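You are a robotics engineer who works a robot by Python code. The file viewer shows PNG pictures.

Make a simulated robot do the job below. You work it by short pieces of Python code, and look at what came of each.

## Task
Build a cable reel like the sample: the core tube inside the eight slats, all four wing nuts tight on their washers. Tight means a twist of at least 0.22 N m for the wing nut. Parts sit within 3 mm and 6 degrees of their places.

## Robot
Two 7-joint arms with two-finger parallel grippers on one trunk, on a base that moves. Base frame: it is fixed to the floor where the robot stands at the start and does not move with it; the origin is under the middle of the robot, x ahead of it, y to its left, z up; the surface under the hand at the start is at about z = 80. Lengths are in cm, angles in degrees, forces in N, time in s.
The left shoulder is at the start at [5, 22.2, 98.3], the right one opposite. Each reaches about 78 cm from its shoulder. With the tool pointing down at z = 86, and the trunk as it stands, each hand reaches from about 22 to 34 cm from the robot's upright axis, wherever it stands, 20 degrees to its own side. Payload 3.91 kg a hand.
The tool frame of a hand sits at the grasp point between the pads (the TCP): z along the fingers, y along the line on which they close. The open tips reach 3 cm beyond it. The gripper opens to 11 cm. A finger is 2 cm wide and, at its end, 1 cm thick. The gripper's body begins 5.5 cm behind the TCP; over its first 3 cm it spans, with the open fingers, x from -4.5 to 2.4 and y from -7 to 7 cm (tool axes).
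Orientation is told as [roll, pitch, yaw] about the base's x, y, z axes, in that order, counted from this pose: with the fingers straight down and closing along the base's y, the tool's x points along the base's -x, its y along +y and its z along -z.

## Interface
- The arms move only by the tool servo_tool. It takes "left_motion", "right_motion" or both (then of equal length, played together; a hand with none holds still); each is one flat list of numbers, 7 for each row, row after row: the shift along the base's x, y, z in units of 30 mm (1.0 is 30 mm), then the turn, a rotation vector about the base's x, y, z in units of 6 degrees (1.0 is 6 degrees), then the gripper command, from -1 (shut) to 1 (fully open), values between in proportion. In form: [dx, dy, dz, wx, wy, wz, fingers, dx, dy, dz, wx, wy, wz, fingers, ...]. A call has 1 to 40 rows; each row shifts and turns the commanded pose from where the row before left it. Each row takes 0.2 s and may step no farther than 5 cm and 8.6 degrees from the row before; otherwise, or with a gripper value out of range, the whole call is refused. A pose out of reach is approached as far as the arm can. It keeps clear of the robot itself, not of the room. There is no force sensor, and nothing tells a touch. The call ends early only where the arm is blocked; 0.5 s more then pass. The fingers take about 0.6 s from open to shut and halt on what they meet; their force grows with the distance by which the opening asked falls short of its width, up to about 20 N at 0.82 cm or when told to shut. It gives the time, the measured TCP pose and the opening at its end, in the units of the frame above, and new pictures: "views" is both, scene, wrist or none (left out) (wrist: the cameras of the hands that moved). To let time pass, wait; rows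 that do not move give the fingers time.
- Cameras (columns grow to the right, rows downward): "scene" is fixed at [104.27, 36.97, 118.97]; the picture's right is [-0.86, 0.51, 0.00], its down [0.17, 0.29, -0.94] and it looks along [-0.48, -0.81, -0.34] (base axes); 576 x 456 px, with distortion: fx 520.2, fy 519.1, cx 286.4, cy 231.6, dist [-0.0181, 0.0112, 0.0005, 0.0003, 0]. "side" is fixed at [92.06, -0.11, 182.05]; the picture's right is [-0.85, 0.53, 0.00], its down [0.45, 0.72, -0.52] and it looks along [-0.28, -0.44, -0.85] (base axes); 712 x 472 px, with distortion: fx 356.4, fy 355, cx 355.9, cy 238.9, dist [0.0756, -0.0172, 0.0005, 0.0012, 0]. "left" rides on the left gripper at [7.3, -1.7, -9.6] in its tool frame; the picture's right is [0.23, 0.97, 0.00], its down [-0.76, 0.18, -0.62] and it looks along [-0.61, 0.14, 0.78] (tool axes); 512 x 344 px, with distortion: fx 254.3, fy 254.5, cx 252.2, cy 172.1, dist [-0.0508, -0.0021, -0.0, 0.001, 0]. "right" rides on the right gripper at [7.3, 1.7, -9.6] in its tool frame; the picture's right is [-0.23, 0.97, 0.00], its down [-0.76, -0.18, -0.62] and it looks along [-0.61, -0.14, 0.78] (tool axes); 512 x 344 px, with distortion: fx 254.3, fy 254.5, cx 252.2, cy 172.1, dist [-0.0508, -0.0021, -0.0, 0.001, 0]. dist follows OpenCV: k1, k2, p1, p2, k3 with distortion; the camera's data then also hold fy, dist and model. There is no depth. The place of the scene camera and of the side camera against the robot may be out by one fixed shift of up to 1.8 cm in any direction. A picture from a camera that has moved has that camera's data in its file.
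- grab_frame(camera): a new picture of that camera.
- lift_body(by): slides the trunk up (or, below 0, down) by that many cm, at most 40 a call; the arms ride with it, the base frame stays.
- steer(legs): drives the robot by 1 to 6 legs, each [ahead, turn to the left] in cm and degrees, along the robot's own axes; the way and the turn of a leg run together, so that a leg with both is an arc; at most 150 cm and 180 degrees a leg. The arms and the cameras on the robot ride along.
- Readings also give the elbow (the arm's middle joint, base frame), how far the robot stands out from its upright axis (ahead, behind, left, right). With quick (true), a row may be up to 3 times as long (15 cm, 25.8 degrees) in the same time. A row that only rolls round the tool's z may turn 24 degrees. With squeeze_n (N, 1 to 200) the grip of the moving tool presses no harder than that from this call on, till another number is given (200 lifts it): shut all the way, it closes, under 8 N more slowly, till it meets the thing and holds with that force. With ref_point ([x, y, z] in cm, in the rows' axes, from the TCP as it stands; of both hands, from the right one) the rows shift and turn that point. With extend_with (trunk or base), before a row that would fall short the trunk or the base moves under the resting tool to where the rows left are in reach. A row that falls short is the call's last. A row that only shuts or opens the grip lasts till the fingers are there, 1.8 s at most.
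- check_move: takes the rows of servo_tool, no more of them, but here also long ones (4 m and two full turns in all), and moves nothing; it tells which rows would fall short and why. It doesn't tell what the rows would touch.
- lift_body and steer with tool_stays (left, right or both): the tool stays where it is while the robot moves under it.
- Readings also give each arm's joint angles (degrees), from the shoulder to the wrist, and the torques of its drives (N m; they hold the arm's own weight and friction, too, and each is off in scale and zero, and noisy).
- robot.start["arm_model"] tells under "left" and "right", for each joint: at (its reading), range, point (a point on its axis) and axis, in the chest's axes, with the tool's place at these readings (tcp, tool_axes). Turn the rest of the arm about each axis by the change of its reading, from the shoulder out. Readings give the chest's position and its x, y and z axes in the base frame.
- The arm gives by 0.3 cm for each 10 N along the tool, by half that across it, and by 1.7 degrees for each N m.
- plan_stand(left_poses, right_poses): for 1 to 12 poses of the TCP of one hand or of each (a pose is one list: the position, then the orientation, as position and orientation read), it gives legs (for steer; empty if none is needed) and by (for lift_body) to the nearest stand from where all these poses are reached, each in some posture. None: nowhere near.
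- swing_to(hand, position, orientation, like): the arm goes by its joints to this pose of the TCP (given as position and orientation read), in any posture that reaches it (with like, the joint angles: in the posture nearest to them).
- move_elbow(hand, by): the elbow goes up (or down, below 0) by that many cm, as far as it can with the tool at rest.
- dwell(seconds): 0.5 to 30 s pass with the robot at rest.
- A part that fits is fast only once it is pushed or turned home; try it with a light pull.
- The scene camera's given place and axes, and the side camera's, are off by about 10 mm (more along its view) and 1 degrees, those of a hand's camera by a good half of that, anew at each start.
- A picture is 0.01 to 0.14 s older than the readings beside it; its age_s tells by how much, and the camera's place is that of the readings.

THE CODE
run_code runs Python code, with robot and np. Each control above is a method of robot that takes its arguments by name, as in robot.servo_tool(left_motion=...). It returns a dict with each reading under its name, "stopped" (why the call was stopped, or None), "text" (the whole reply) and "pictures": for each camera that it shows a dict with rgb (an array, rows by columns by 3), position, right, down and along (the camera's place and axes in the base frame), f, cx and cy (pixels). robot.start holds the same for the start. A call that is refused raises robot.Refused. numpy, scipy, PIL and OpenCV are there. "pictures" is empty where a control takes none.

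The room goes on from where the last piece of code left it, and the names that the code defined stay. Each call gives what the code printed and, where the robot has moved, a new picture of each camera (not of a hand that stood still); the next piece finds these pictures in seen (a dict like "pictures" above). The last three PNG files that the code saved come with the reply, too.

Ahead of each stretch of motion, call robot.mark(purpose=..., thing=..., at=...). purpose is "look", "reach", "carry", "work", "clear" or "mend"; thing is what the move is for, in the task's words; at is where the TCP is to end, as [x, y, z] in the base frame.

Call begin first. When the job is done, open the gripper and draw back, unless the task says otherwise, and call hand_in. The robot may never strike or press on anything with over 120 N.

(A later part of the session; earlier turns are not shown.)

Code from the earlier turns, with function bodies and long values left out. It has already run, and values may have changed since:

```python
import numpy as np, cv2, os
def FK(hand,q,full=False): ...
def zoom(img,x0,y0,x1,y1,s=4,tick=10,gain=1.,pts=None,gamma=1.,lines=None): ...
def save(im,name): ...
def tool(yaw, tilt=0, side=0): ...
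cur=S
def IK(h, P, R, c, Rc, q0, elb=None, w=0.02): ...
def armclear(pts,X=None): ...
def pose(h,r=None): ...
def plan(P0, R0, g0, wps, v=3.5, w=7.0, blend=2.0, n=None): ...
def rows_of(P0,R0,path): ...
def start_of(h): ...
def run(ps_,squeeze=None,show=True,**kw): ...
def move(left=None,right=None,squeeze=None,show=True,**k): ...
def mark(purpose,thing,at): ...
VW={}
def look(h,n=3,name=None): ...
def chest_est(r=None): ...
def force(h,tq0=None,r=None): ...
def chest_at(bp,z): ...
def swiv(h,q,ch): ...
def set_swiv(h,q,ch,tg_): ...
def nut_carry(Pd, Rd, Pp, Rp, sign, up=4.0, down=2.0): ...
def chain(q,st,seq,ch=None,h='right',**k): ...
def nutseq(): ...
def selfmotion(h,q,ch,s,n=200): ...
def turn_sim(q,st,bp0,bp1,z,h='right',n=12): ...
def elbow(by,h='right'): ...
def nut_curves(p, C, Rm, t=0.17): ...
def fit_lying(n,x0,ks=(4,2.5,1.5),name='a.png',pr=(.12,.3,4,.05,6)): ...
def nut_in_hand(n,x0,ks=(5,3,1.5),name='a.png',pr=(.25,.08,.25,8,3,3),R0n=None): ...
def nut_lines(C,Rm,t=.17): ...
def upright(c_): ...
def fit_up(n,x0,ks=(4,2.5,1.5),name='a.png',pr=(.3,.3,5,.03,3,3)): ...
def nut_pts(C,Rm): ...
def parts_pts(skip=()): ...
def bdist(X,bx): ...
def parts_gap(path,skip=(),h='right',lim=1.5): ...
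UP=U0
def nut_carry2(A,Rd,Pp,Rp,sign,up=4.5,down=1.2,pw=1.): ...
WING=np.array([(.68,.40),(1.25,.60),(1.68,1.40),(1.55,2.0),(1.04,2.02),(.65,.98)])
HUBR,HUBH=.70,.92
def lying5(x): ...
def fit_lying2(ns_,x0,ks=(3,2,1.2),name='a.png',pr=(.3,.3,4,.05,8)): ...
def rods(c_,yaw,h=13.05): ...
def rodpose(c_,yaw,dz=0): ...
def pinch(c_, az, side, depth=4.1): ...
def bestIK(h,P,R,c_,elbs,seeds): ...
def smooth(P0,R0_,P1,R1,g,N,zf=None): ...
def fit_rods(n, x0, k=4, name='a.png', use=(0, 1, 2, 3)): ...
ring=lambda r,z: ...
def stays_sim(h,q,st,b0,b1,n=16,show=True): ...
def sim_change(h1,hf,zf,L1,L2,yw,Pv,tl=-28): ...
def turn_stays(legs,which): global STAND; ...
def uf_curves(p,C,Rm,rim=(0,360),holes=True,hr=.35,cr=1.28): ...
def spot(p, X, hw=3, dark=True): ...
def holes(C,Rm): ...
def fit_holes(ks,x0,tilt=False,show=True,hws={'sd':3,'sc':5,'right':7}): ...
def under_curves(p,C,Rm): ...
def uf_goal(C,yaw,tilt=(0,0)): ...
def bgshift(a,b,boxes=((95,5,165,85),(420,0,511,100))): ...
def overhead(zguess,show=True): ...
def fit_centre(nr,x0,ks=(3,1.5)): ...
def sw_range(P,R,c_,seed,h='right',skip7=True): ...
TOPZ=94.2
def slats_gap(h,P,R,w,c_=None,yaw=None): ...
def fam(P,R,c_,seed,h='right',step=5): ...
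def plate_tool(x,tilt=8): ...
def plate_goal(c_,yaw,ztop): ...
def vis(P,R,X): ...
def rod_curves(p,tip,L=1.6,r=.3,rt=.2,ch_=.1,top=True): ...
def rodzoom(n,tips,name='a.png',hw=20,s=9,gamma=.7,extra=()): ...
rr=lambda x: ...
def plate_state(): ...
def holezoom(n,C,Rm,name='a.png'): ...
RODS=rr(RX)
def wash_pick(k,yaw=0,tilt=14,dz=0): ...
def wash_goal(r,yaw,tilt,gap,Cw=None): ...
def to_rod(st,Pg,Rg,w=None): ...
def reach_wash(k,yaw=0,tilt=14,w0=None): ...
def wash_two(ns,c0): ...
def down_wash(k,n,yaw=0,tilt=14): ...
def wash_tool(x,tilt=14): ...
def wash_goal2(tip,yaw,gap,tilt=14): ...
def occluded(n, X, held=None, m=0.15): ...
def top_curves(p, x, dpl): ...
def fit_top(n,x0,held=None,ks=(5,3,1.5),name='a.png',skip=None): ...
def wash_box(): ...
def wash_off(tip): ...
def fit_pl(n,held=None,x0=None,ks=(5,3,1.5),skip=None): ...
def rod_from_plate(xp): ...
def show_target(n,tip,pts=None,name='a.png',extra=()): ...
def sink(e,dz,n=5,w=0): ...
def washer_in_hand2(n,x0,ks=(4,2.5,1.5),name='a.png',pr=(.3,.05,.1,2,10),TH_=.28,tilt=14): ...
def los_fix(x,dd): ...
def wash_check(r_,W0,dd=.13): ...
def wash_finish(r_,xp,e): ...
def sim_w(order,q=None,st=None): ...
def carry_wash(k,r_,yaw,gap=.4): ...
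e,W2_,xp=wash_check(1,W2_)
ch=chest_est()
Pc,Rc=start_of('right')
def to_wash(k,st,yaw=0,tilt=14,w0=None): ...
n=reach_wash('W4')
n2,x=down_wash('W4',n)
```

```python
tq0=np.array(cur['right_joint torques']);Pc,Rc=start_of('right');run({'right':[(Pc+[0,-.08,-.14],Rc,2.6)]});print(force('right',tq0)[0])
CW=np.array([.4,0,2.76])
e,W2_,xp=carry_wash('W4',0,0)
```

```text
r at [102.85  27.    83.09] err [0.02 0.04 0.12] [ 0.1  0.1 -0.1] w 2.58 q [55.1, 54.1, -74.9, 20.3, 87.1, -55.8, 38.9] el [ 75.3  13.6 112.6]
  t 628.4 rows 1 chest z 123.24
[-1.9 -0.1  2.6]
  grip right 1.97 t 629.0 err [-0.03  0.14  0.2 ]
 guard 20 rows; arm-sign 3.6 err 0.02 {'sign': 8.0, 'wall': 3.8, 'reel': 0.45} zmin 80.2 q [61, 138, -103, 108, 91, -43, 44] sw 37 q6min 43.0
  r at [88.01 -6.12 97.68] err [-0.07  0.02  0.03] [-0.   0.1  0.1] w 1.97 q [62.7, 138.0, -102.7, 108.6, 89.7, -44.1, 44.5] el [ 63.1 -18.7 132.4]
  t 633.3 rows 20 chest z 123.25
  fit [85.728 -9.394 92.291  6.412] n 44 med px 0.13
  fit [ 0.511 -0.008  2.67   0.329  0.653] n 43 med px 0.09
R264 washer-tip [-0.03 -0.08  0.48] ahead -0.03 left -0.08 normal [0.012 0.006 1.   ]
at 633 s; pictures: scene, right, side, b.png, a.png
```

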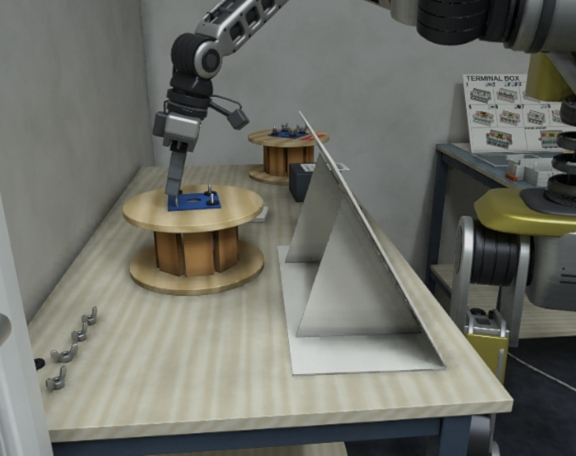

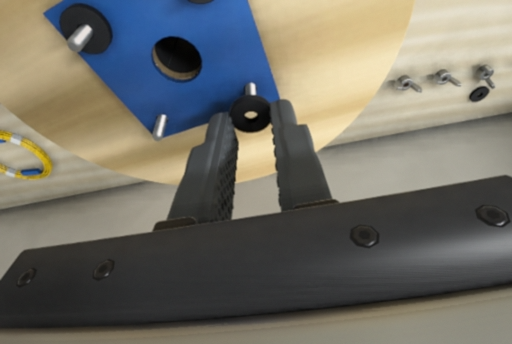

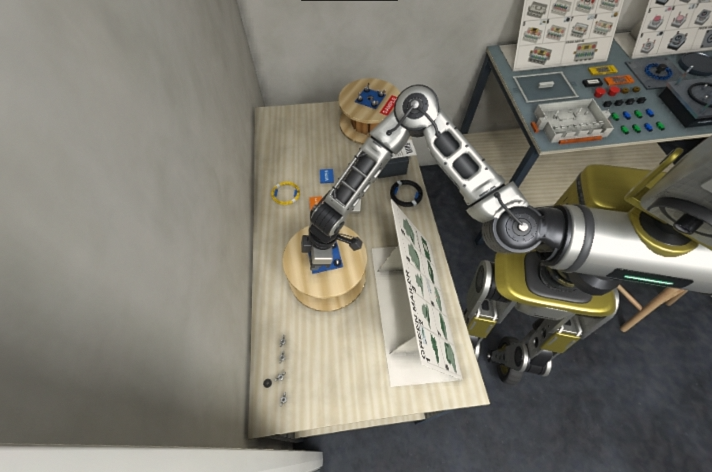

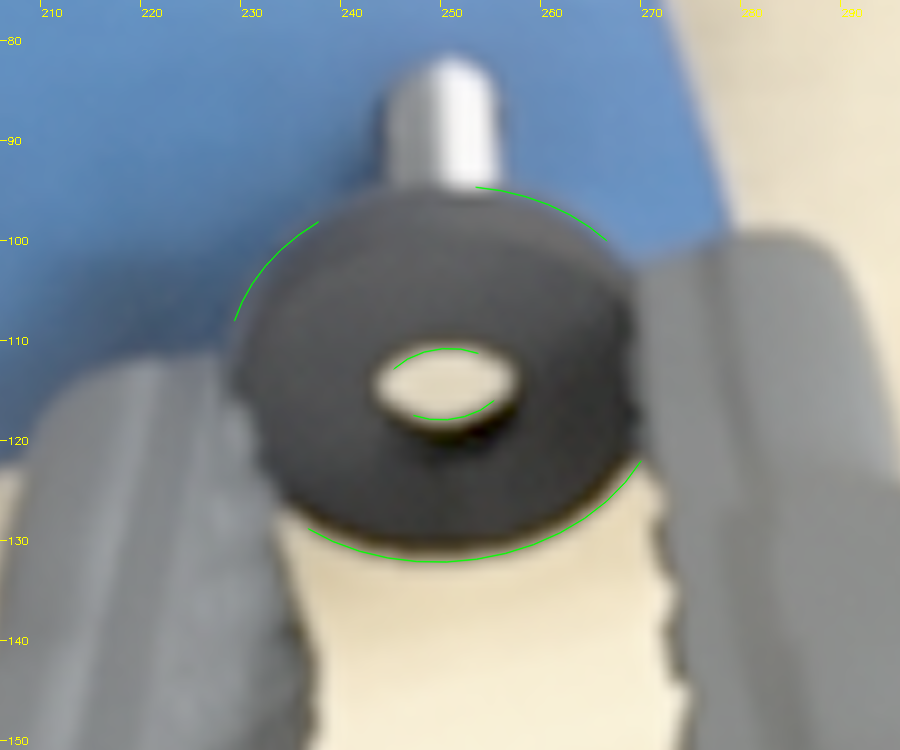

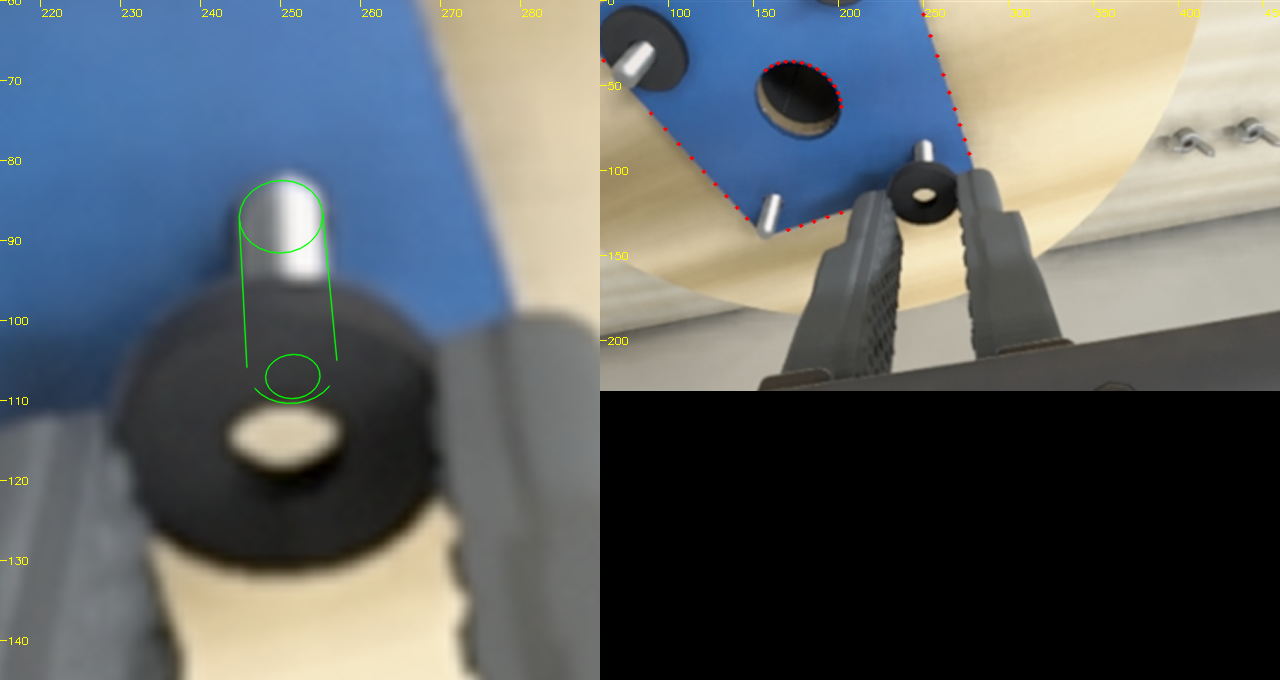

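```python
def wash_on(r_,e,W0,dd=.1):
    def chk():
        n=look('right');xp,pts=fit_pl(n,wash_box());tip=rr(rod_from_plate(xp))[r_];show_target(n,tip,pts)
        P,R=pose('right');Rw=wash_tool(W0)[1];e=P+R@(los_fix(W0,dd)-Rw[:,2]*.28)-tip;print(' ',n,'washer-tip',e.round(2));return e,xp
    sink(e*.5,e[2]-.12,n=2);e,xp=chk()
    if np.linalg.norm(e[:2])<.13:
        sink(e*.7,e[2]+.42,n=4);e,xp=chk()
    return e,xp
e,xp=wash_on(0,e,W2_)
```

```text
r at [88.13 -6.12 97.32] err [ 0.04 -0.02  0.02] [-0.1 -0.   0.1] w 1.97 q [62.8, 137.4, -103.3, 108.2, 89.2, -43.6, 44.9] el [ 63.4 -18.5 132.3]
  t 634.1 rows 2 chest z 123.25
 F [-0.   0.1  0.5]
  fit [85.77  -9.464 92.349  6.417] n 44 med px 0.12
  R265 washer-tip [ 0.03 -0.01  0.08]
  r at [88.08 -6.11 96.83] err [ 0.01 -0.02  0.04] [-0.1  0.  -0. ] w 1.97 q [63.0, 136.9, -104.2, 108.0, 88.7, -42.9, 45.4] el [ 63.4 -18.5 132.1]
  t 635.2 rows 4 chest z 123.25
 F [ 0.7  0.2 -1.3]
  fit [85.715 -9.435 92.312  6.386] n 42 med px 0.11
  R266 washer-tip [ 0.03 -0.03 -0.37]
at 635 s; pictures: scene, right, side, a.png
```

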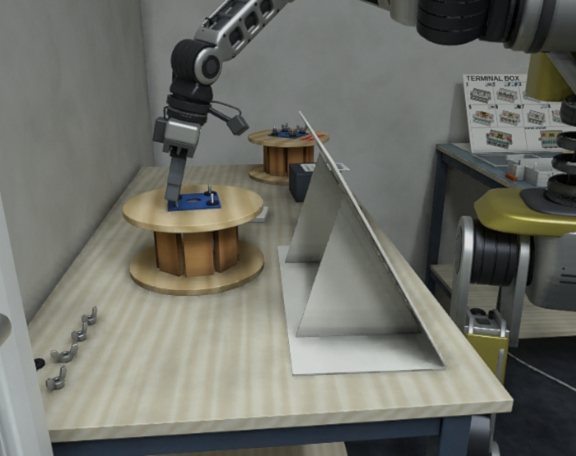

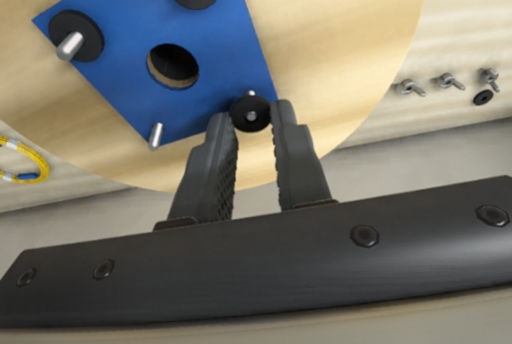

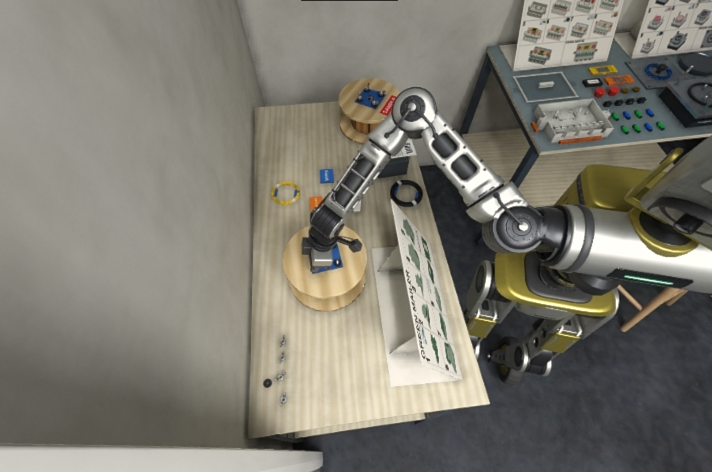

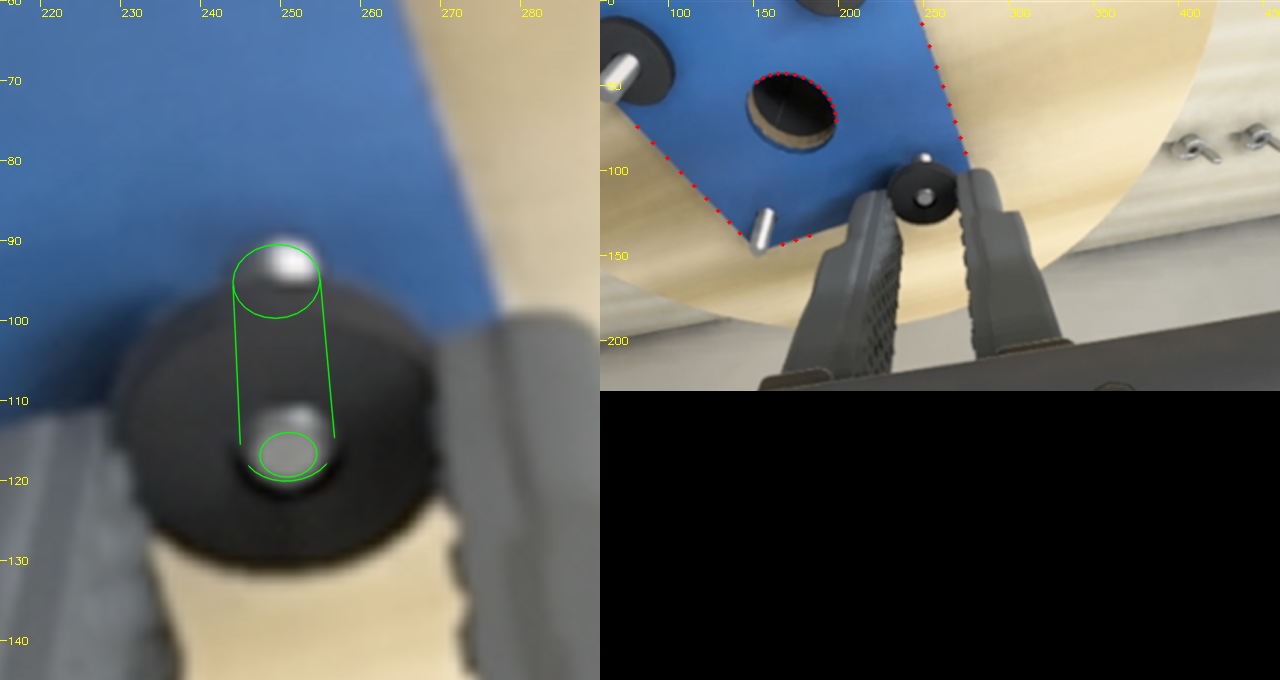

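```python
n=wash_finish(0,xp,e);im0=zoom(VW[n]['rgb'],190,50,320,170,4,10,gamma=.7);save(im0,'b.png')
n=reach_wash('W2');print(parts_gap([(*wash_pick('W2',dz=d),3.2) for d in(0,1,2)],skip=('W2',),lim=3))
```

```text
finger over plate 1.43 dz 1.35
  r at [88.09 -6.09 95.52] err [ 0.04 -0.01  0.07] [ 0.  -0.1  0. ] w 1.97 q [63.5, 135.5, -106.5, 107.3, 87.2, -40.9, 46.6] el [ 64.1 -18.3 131.7]
  t 636.2 rows 4 chest z 123.25
 F [-1.2 -0.6  3.4]
  grip right 3.17 t 636.8 err [-0.01 -0.12  0.04]
 guard 15 rows; arm-sign 6.9 err 0.01 {'sign': 7.8, 'wall': 2.8} zmin 82.4 q [53, 72, -84, 42, 95, -52, 44] sw 25 q6min 42.0
  r at [103.89  19.98  85.52] err [ 0.04 -0.   -0.02] [-0. -0.  0.] w 3.17 q [54.7, 72.3, -86.3, 42.4, 95.3, -51.7, 43.9] el [ 77.8   5.8 116.9]
  t 640.2 rows 15 chest z 123.09
  fit [104.008  19.974   1.111   0.33 ] n 42 med px 0.16
R268 [104.01  19.97   1.11   0.33] was [104.05  19.98]
{'N1u': 2.71, 'N2u': 1.68}
at 640 s; pictures: scene, right, side, b.png, a.png
```

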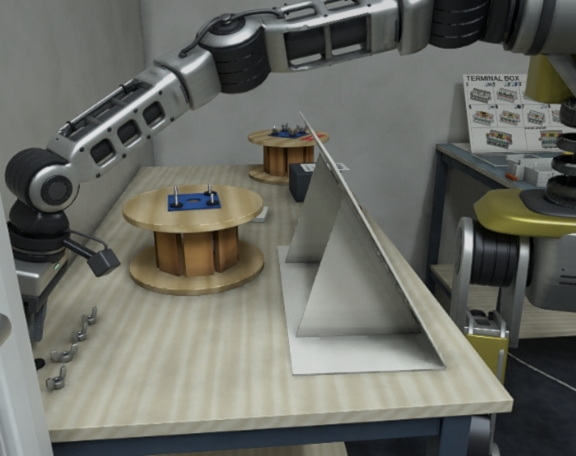

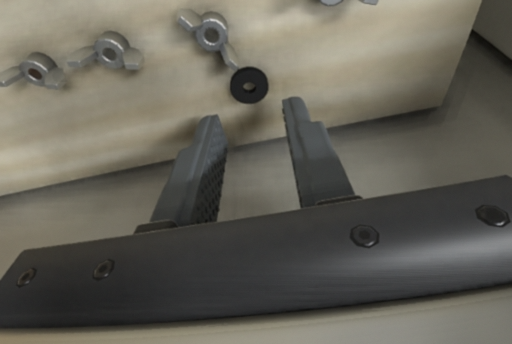

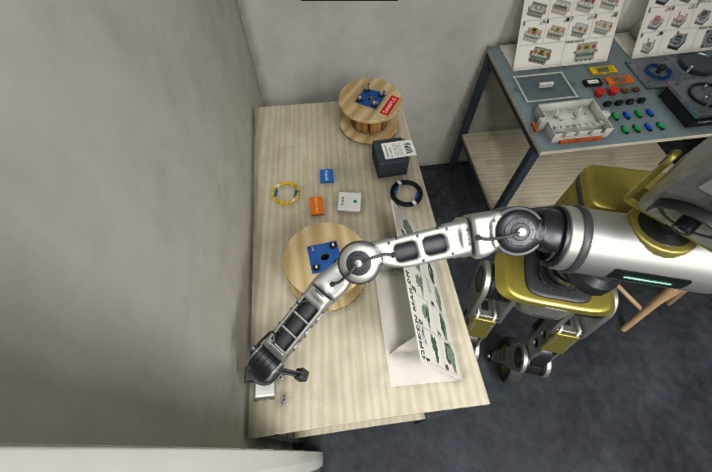

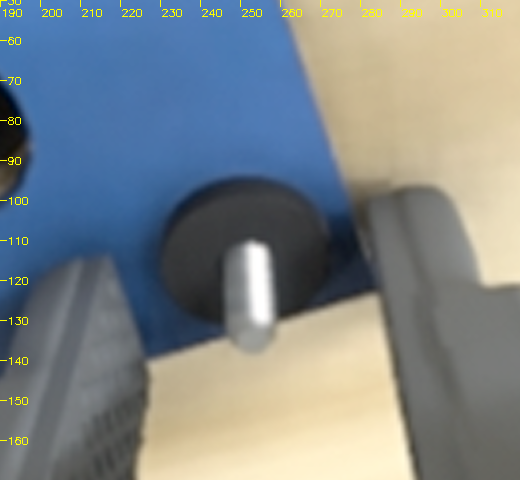

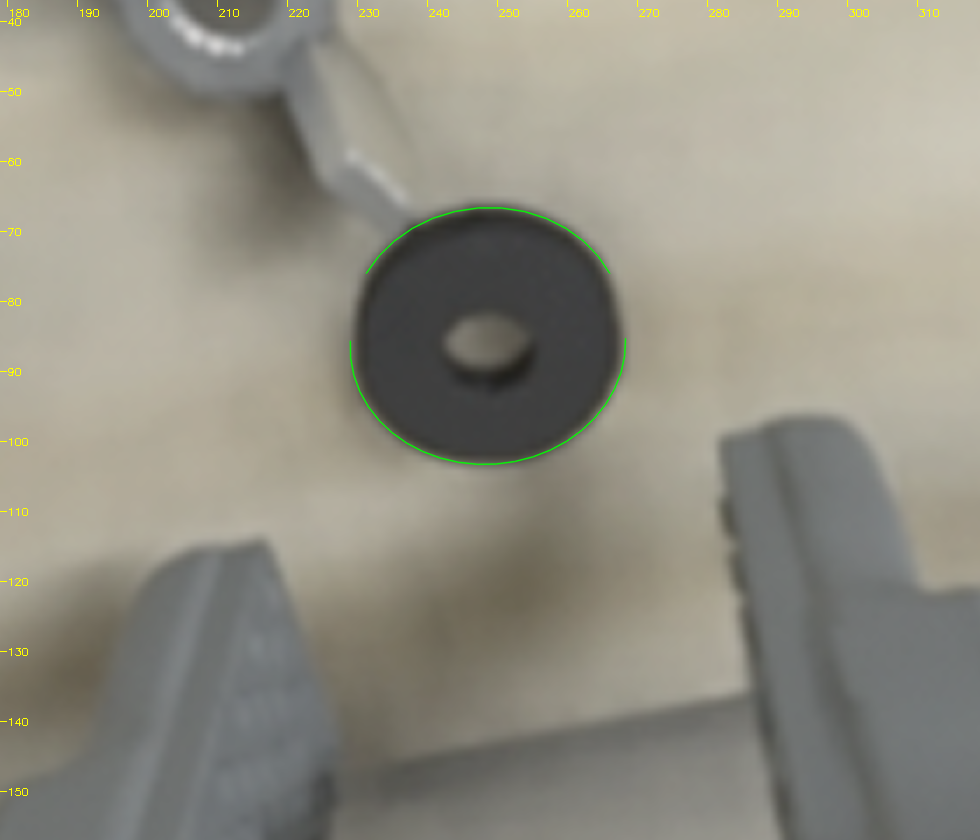

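```python
ZT=79.97
n2,x=down_wash('W2',n)
save(zoom(VW[n2]['rgb'],170,40,340,170,6,10,gamma=.7),'a.png')
```

```text
guard 5 rows; arm-sign 5.6 err 0.01 {'sign': 25.5, 'wall': 2.8, 'reel': 14.38} zmin 79.9 q [52, 68, -86, 37, 98, -49, 41] sw 27 q6min 49.0
  r at [103.74  19.92  83.13] err [-0.02 -0.06  0.05] [-0.3 -0.  -0.1] w 2.95 q [51.4, 68.6, -85.5, 37.2, 97.6, -49.5, 41.6] el [ 77.5   6.8 115.2]
  t 641.4 rows 5 chest z 123.09
  off [-0.06 -0.05  0.07] F [-2.2 -0.3  2.5]
  fit [103.97   19.955  80.388] n 58 med px 0.19
 washer top in tool [0.44 0.04 2.72] finger low z 80.05
at 641 s; pictures: scene, right, side, a.png
```

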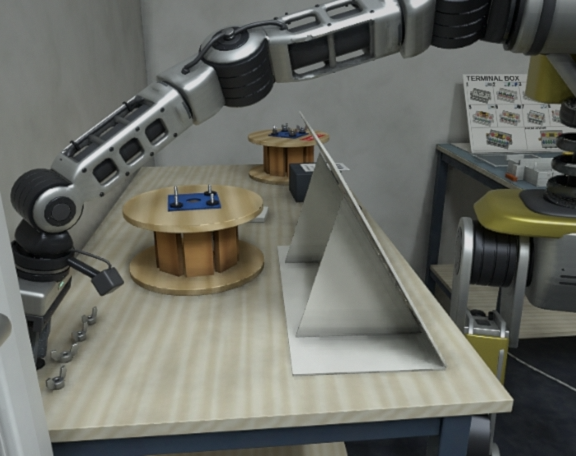

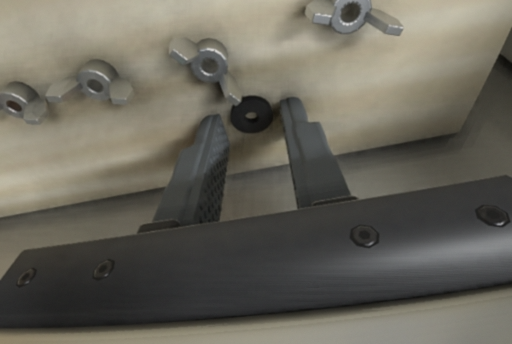

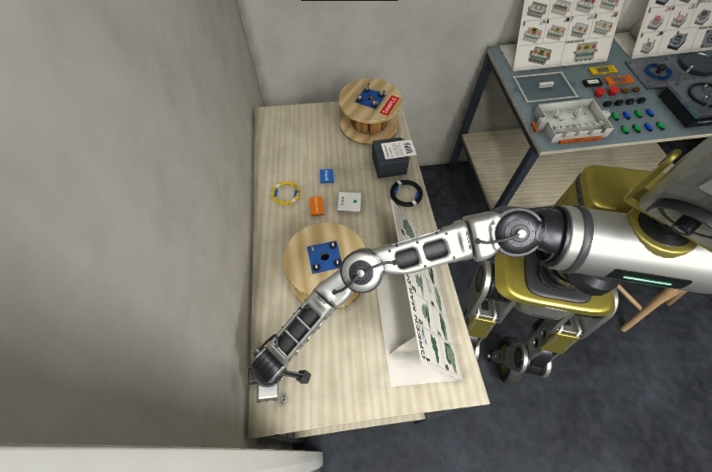

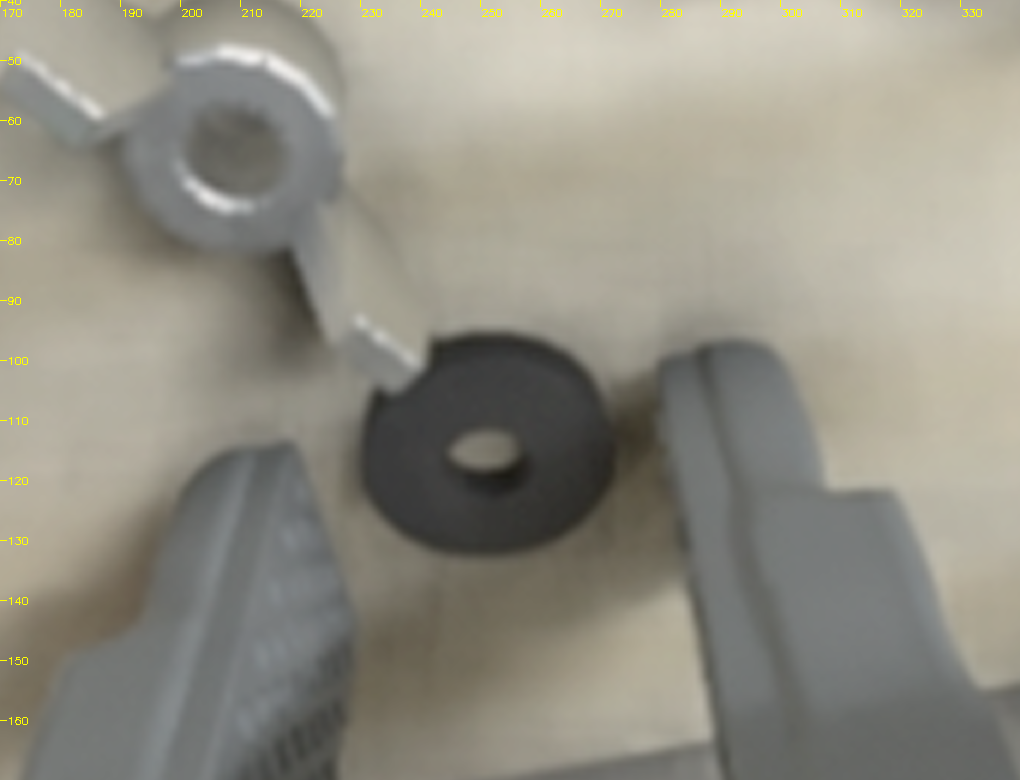

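```python
print(parts_gap([(pose('right')[0]+[0,0,d],pose('right')[1],2.) for d in(0,1,2)],skip=('W2',),lim=3))
e,W2_,xp=carry_wash('W2',3,0)
```

```text
{'N1u': 2.93, 'N2u': 1.28}
  grip right 2.06 t 641.9 err [-0.04  0.06  0.11]
 guard 20 rows; arm-sign 5.8 err 0.02 {'sign': 8.8, 'wall': 2.8, 'reel': 0.45} zmin 80.3 q [67, 142, -107, 101, 96, -45, 29] sw 34 q6min 45.0
  r at [ 88.73 -12.14  97.72] err [-0.05 -0.1   0.06] [-0.1 -0.  -0.1] w 2.06 q [66.0, 142.1, -106.7, 101.1, 97.0, -43.8, 29.1] el [ 61.3 -19.9 131.8]
  t 646.2 rows 20 chest z 123.11
  fit [85.702 -9.456 92.419  6.653] n 27 med px 0.06
  fit [ 0.451 -0.007  2.692  0.96   0.784] n 43 med px 0.1
R270 washer-tip [ 0.07 -0.15  0.38] ahead 0.07 left -0.15 normal [0.014 0.017 1.   ]
at 646 s; pictures: scene, right, side, b.png, a.png
```

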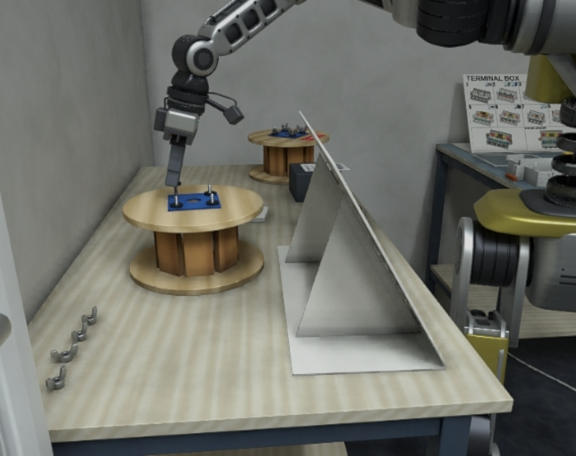

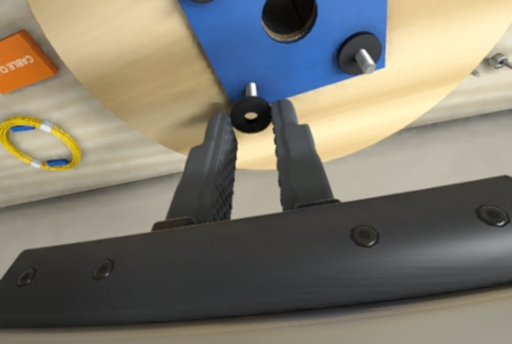

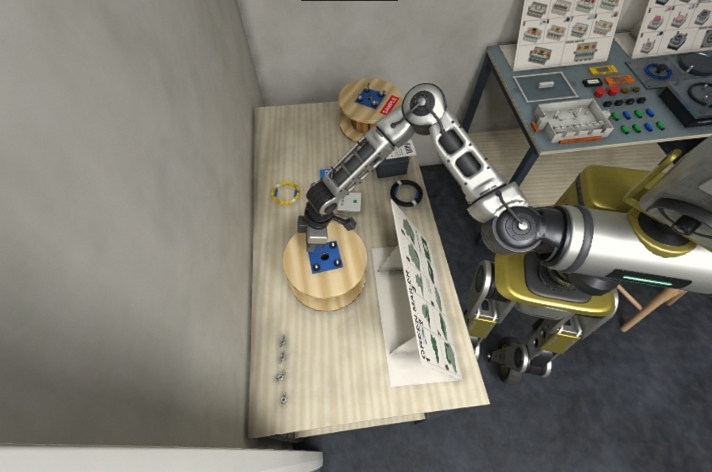

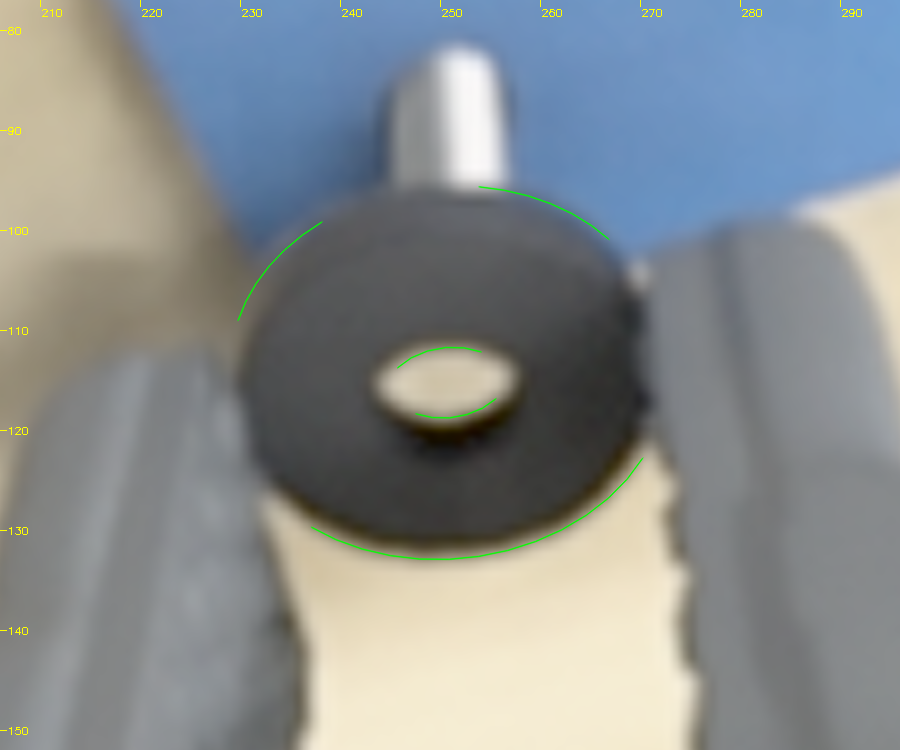

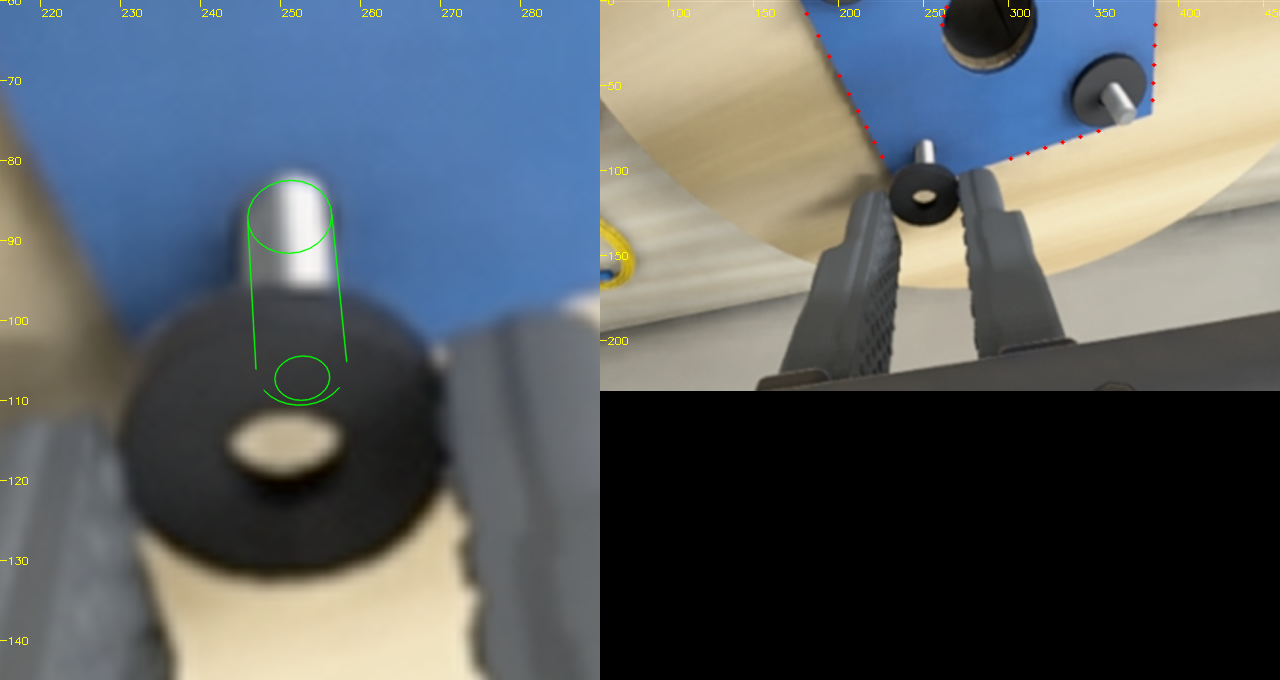

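```python
e,xp=wash_on(3,e+[.04,0,.04],W2_,dd=.08)
```

```text
r at [ 88.75 -11.98  97.36] err [ 0.02 -0.02  0.  ] [-0.1 -0.  -0. ] w 2.05 q [66.1, 141.7, -107.1, 101.1, 96.6, -43.4, 29.5] el [ 61.3 -20.  131.4]
  t 647.0 rows 2 chest z 123.11
 F [ 0.9  0.2 -1.5]
  fit [85.717 -9.441 92.365  6.709] n 28 med px 0.06
  R271 washer-tip [ 0.04 -0.01  0.11]
  r at [ 88.7  -12.05  96.8 ] err [ 0.   -0.1  -0.03] [-0.1 -0.1 -0.1] w 2.05 q [66.5, 141.3, -108.2, 100.9, 96.0, -42.5, 29.9] el [ 61.6 -20.1 131.2]
  t 648.2 rows 4 chest z 123.11
 F [-0.6 -0.2  1.4]
  fit [85.766 -9.446 92.392  6.614] n 31 med px 0.07
  R272 washer-tip [-0.05 -0.07 -0.47]
at 648 s; pictures: scene, right, side, a.png
```

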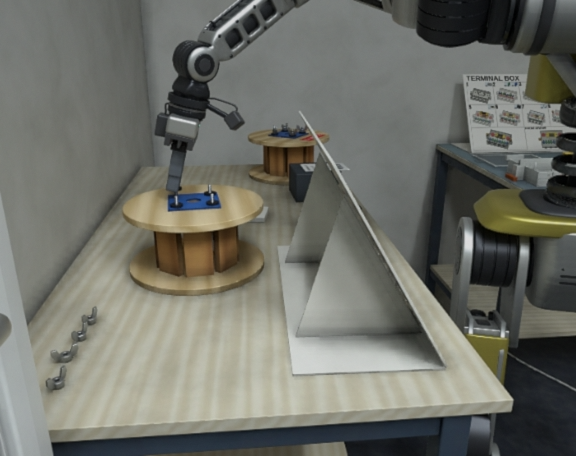

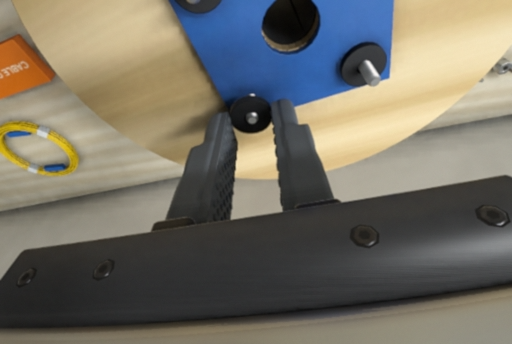

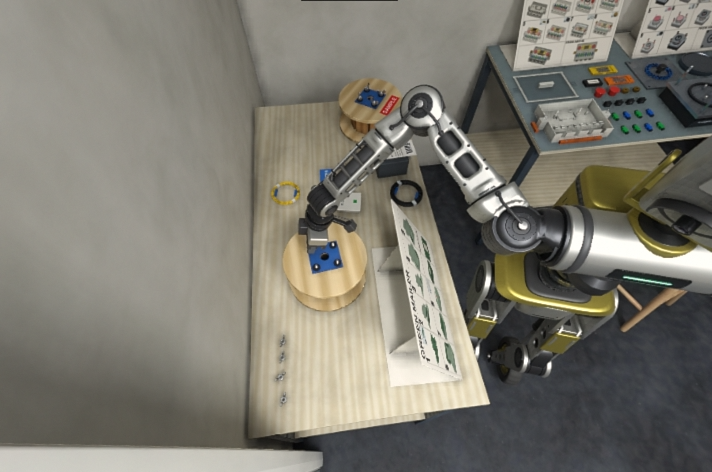

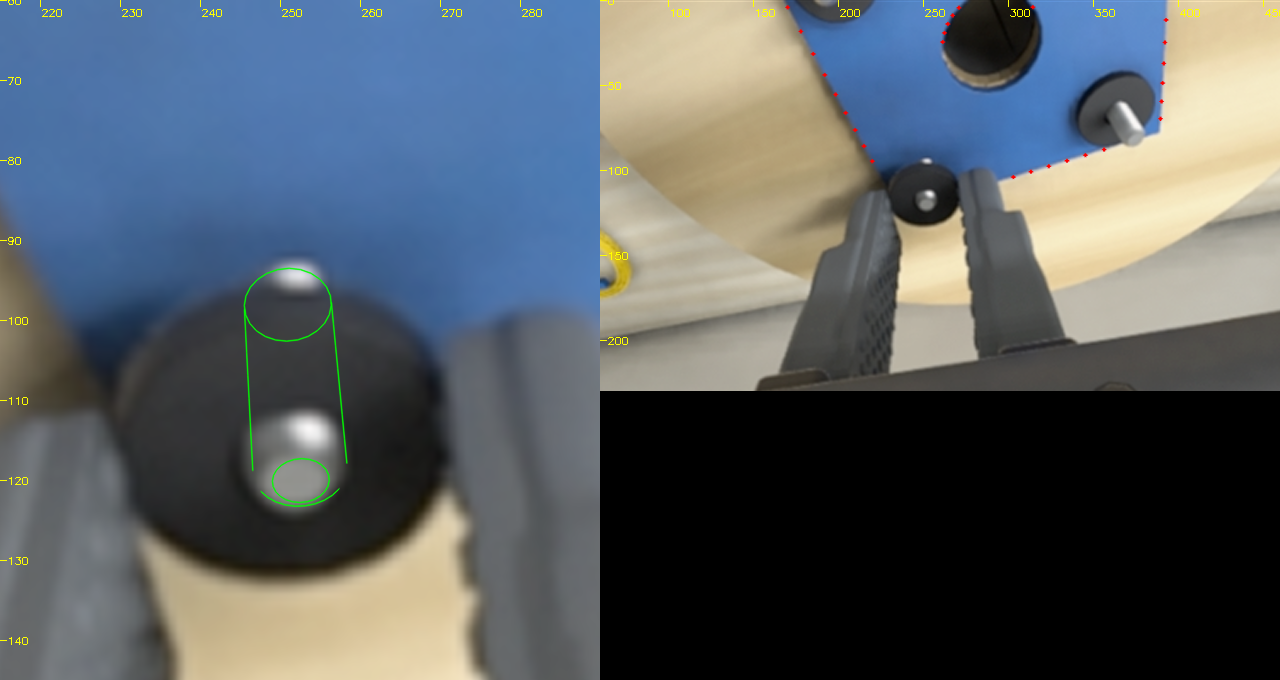

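```python
n=wash_finish(3,xp,e)
print(UP,WING,HUBR,HUBH)
seed=[55,60,-80,30,85,-60,45]
for hd in(72.45,77,81):
  for z in(123.2,121):
    c_=chest_at([25.65,7.65,hd],z);o=[]
    for k,c in UP.items():
        q,e_,pt=IK('right',np.r_[c[:2],83.6],tool(c[2],0),*c_,np.array(seed,float),elb=[0,-1,.6]);o.append('%s e%.2f q4 %d sign %.1f'%(k,e_,q[3],armclear(pt)))
    print(hd,z,o)
    print('    rods',[sw_range(np.r_[t[:2],96.3],tool(0,0),c_,[60,138,-105,105,95,-45,40]) for t in RODS])
```

```text
finger over plate 1.32 dz 1.24
  r at [ 88.66 -11.97  95.61] err [-0.06 -0.05  0.02] [-0.1 -0.  -0.1] w 2.05 q [67.1, 140.1, -110.2, 100.4, 95.0, -40.9, 30.8] el [ 61.9 -19.9 131. ]
  t 649.4 rows 4 chest z 123.11
 F [-0.1  0.   0.5]
  grip right 3.15 t 650.3 err [-0.04  0.06 -0.01]
{'N4': array([ 99.75,  24.6 , -20.  ]), 'N3': array([ 99.85,   9.78, -21.  ]), 'N1': array([ 99.82669809,  14.13031802, -19.03641674]), 'N2': array([100.4 ,  18.95, -60.  ])} [[0.68 0.4 ]
 [1.25 0.6 ]
 [1.68 1.4 ]
 [1.55 2.  ]
 [1.04 2.02]
 [0.65 0.98]] 0.7 0.92
72.45 123.2 ['N4 e0.00 q4 16 sign 4.0', 'N3 e0.00 q4 45 sign 6.7', 'N1 e0.00 q4 42 sign 6.4', 'N2 e0.00 q4 30 sign 5.5']
    rods ['-9..78', '25..80', '44..79', '-10..76']
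72.45 121 ['N4 e0.00 q4 28 sign 3.9', 'N3 e0.00 q4 49 sign 5.8', 'N1 e0.00 q4 46 sign 5.6', 'N2 e0.00 q4 37 sign 4.8']
    rods ['-5..76', '33..80', '53..79', '-10..77']
77 123.2 ['N4 e0.00 q4 26 sign 5.1', 'N3 e0.00 q4 46 sign 7.4', 'N1 e0.00 q4 44 sign 6.6', 'N2 e0.00 q4 34 sign 5.8']
    rods ['7..77', '52..81', '58..78', '21..75']
77 121 ['N4 e0.00 q4 34 sign 4.5', 'N3 e0.00 q4 50 sign 5.9', 'N1 e0.00 q4 48 sign 5.7', 'N2 e0.00 q4 40 sign 5.1']
    rods ['11..78', '62..80', '67..78', '29..75']
81 123.2 ['N4 e0.00 q4 31 sign 5.5', 'N3 e0.03 q4 46 sign 8.0', 'N1 e0.00 q4 44 sign 7.0', 'N2 e0.00 q4 36 sign 6.0']
    rods ['33..76', '62..80', '69..79', '43..77']
81 121 ['N4 e0.00 q4 37 sign 4.8', 'N3 e0.01 q4 50 sign 7.7', 'N1 e0.00 q4 49 sign 7.9', 'N2 e0.00 q4 42 sign 5.2']
    rods ['41..76', '74..78', '76..76', '49..74']
at 650 s; pictures: scene, right, side, a.png
```

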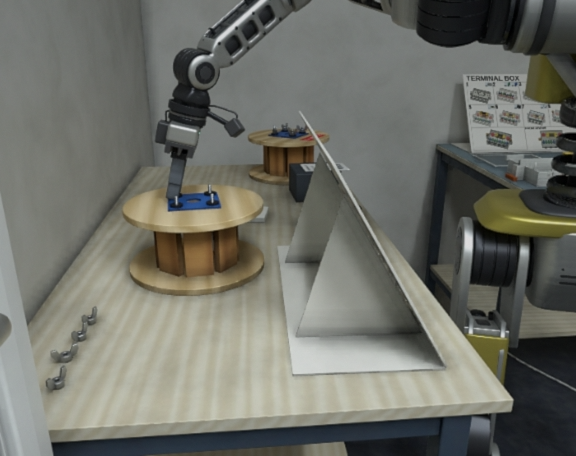

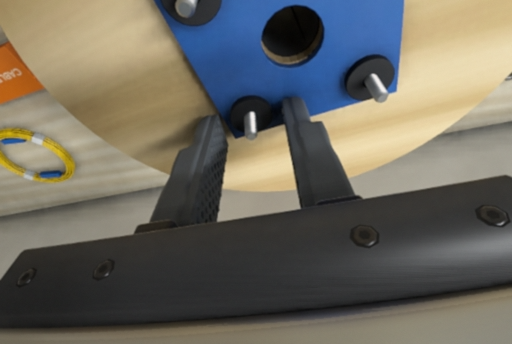

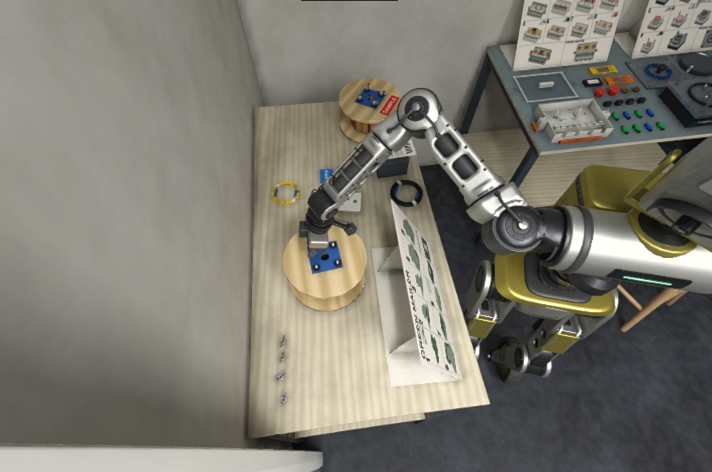

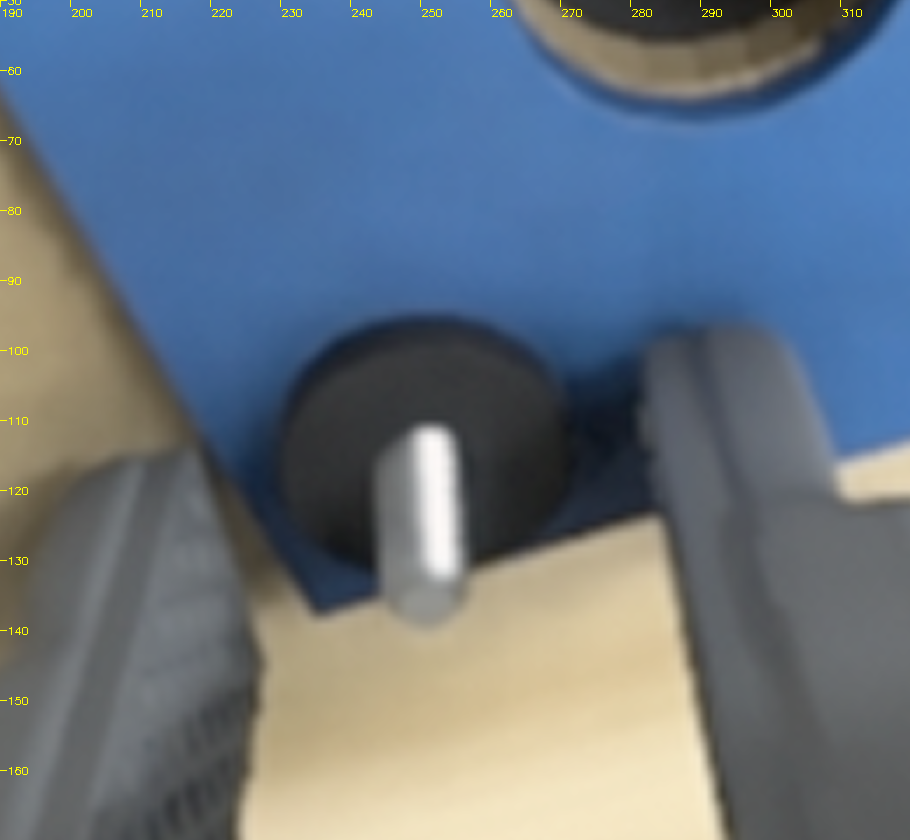

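```python
ZN=83.55;ZT=80.05
def nut_pick(k,dz=0): c=UP[k];return np.r_[c[:2],ZN+dz],tool(c[2],0)
def to_nut(k,st,w0=None,w=4.1):
    Pd,Rd=nut_pick(k);P0,R0=st;z1=TOPZ+2.95+1.0
    return [(np.r_[P0[:2],z1],R0,w0,.7),(np.r_[P0[:2]+(Pd[:2]-P0[:2])*.15,z1+.8],None,None),(np.r_[P0[:2]+(Pd[:2]-P0[:2])*.8,97.],Rd,w),(Pd+[0,-.3,8],Rd,w),(Pd+[0,0,2.2],Rd,w,.7)]
def nut_to_rod(st,Pg,yaw0,yaw1,w=None):
    P0,R0=st;f=lambda a:P0[:2]+(Pg[:2]-P0[:2])*a;y=lambda a:tool(yaw0+(yaw1-yaw0)*a,0)
    return [(P0+[0,0,2.8],R0,w,.5),(P0+[-.3,-.3,8],y(.08),w),(np.r_[f(.25),97.5],y(.3),w),(np.r_[f(.6),Pg[2]+1.8],y(.62),w),(np.r_[f(.92),Pg[2]+1.5],y(.92),w),(Pg+[0,0,.6],y(1),w,.5),(Pg,y(1),w,.2)]
def sim_n(order,q=None,st=None):
    q=cur['right_joint angles'] if q is None else q;st=st or start_of('right');gone=[]
    for k,r_,yaw in order:
        q,st=chain(q,st,[(k,to_nut(k,st)),('down',[(*nut_pick(k),4.)])],v=3.5,w=8);gone.append(k)
        print('   gaps',parts_gap([(*nut_pick(k,d),4.1) for d in(0,.7,1.4)],skip=gone))
        Pg=RODS[r_]+[0,0,3.5+.4];q,st=chain(q,st,[('rod%d'%r_,nut_to_rod(st,Pg,UP[k][2],yaw)),('turn',[(Pg-[0,0,.5],tool(yaw-90,0),3.3),(Pg-[0,0,1],tool(yaw-180,0),3.3),(Pg-[0,0,1.9],tool(yaw-260,0),3.3)])],w=8)
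    return q,st
sim_n([('N4',3,140),('N2',1,140),('N1',0,140),('N3',2,140)])
wp=to_nut('N4',start_of('right'))+[(*nut_pick('N4',-.2),4.)];path=plan(*start_of('right'),3.2,wp,w=8)
print(robot.check_move(right_motion=rows_of(*start_of('right'),path[:40]))['text'][:500])
```

```text
N4 17 arm-sign 5.3 err 0.02 {'sign': 8.6, 'wall': 5.0} reel 0.0 zmin 82.8 q [56, 63, -76, 30, 97, -69, 57] sw 12 maxstep 9.0
down 3 arm-sign 3.9 err 0.02 {'sign': 23.9, 'wall': 5.0} reel 18.21 zmin 80.5 q [55, 57, -75, 21, 98, -67, 52] sw 12 maxstep 5.0
   gaps {}
rod3 27 arm-sign 4.2 err 0.02 {'sign': 16.5, 'wall': 5.0} reel 1.05 zmin 81.0 q [73, 136, -103, 89, 104, -65, -119] sw 27 maxstep 10.0
turn 35 arm-sign 13.5 err 0.02 {'sign': 11.3, 'wall': 12.4} reel 0.0 zmin 93.2 q [31, 127, -105, 88, 149, -38, 118] sw 71 maxstep 8.0
N2 17 arm-sign 3.8 err 0.02 {'sign': 15.7, 'wall': 2.5} reel 0.0 zmin 82.8 q [30, 67, -33, 39, 78, -74, 95] sw -6 maxstep 14.0
down 3 arm-sign 2.9 err 0.02 {'sign': 28.4, 'wall': 2.5} reel 13.18 zmin 80.5 q [32, 63, -34, 33, 76, -72, 92] sw -8 maxstep 3.0
   gaps {}
rod1 32 arm-sign 3.1 err 0.02 {'sign': 9.8, 'wall': 2.6} reel 1.05 zmin 81.0 q [52, 140, -101, 111, 109, -48, -107] sw 45 maxstep 9.0
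turn 35 arm-sign 10.4 err 0.02 {'sign': 4.7, 'wall': 19.0} reel 0.0 zmin 93.2 q [10, 132, -96, 110, 164, -22, 114] sw 84 maxstep 8.0
N1 22 arm-sign 5.5 err 0.01 {'sign': 9.0, 'wall': 4.9} reel 0.0 zmin 82.8 q [12, 75, -28, 48, 89, -69, 55] sw 9 maxstep 13.0
down 3 arm-sign 4.2 err 0.02 {'sign': 23.9, 'wall': 4.9} reel 8.57 zmin 80.5 q [14, 72, -29, 44, 87, -68, 53] sw 6 maxstep 3.0
   gaps {'N3u': 0.31}
rod0 26 arm-sign 4.5 err 0.02 {'sign': 15.7, 'wall': 4.9} reel 1.05 zmin 81.0 q [45, 131, -97, 97, 121, -48, -115] sw 49 maxstep 11.0
turn 35 arm-sign 16.2 err 0.02 {'sign': 10.5, 'wall': 13.1} reel 0.0 zmin 93.2 q [9, 126, -90, 96, 164, -31, 116] sw 82 maxstep 8.0
N3 21 arm-sign 8.3 err 0.01 {'sign': 14.9, 'wall': 4.8} reel 0.0 zmin 82.8 q [10, 84, -46, 51, 110, -59, 52] sw 31 maxstep 7.0
down 3 arm-sign 6.8 err 0.02 {'sign': 24.1, 'wall': 4.8} reel 4.9 zmin 80.5 q [12, 80, -46, 47, 107, -59, 50] sw 28 maxstep 2.0
   gaps {}
rod2 27 arm-sign 7.1 err 0.01 {'sign': 10.7, 'wall': 4.8} reel 1.05 zmin 81.0 q [55, 143, -107, 103, 115, -48, -121] sw 47 maxstep 9.0
turn 35 arm-sign 11.3 err 0.02 {'sign': 5.5, 'wall': 18.3} reel 0.0 zmin 93.2 q [21, 131, -108, 102, 164, -27, 105] sw 83 maxstep 8.0
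every row is in reach
at 650 s; pictures: scene, side
```

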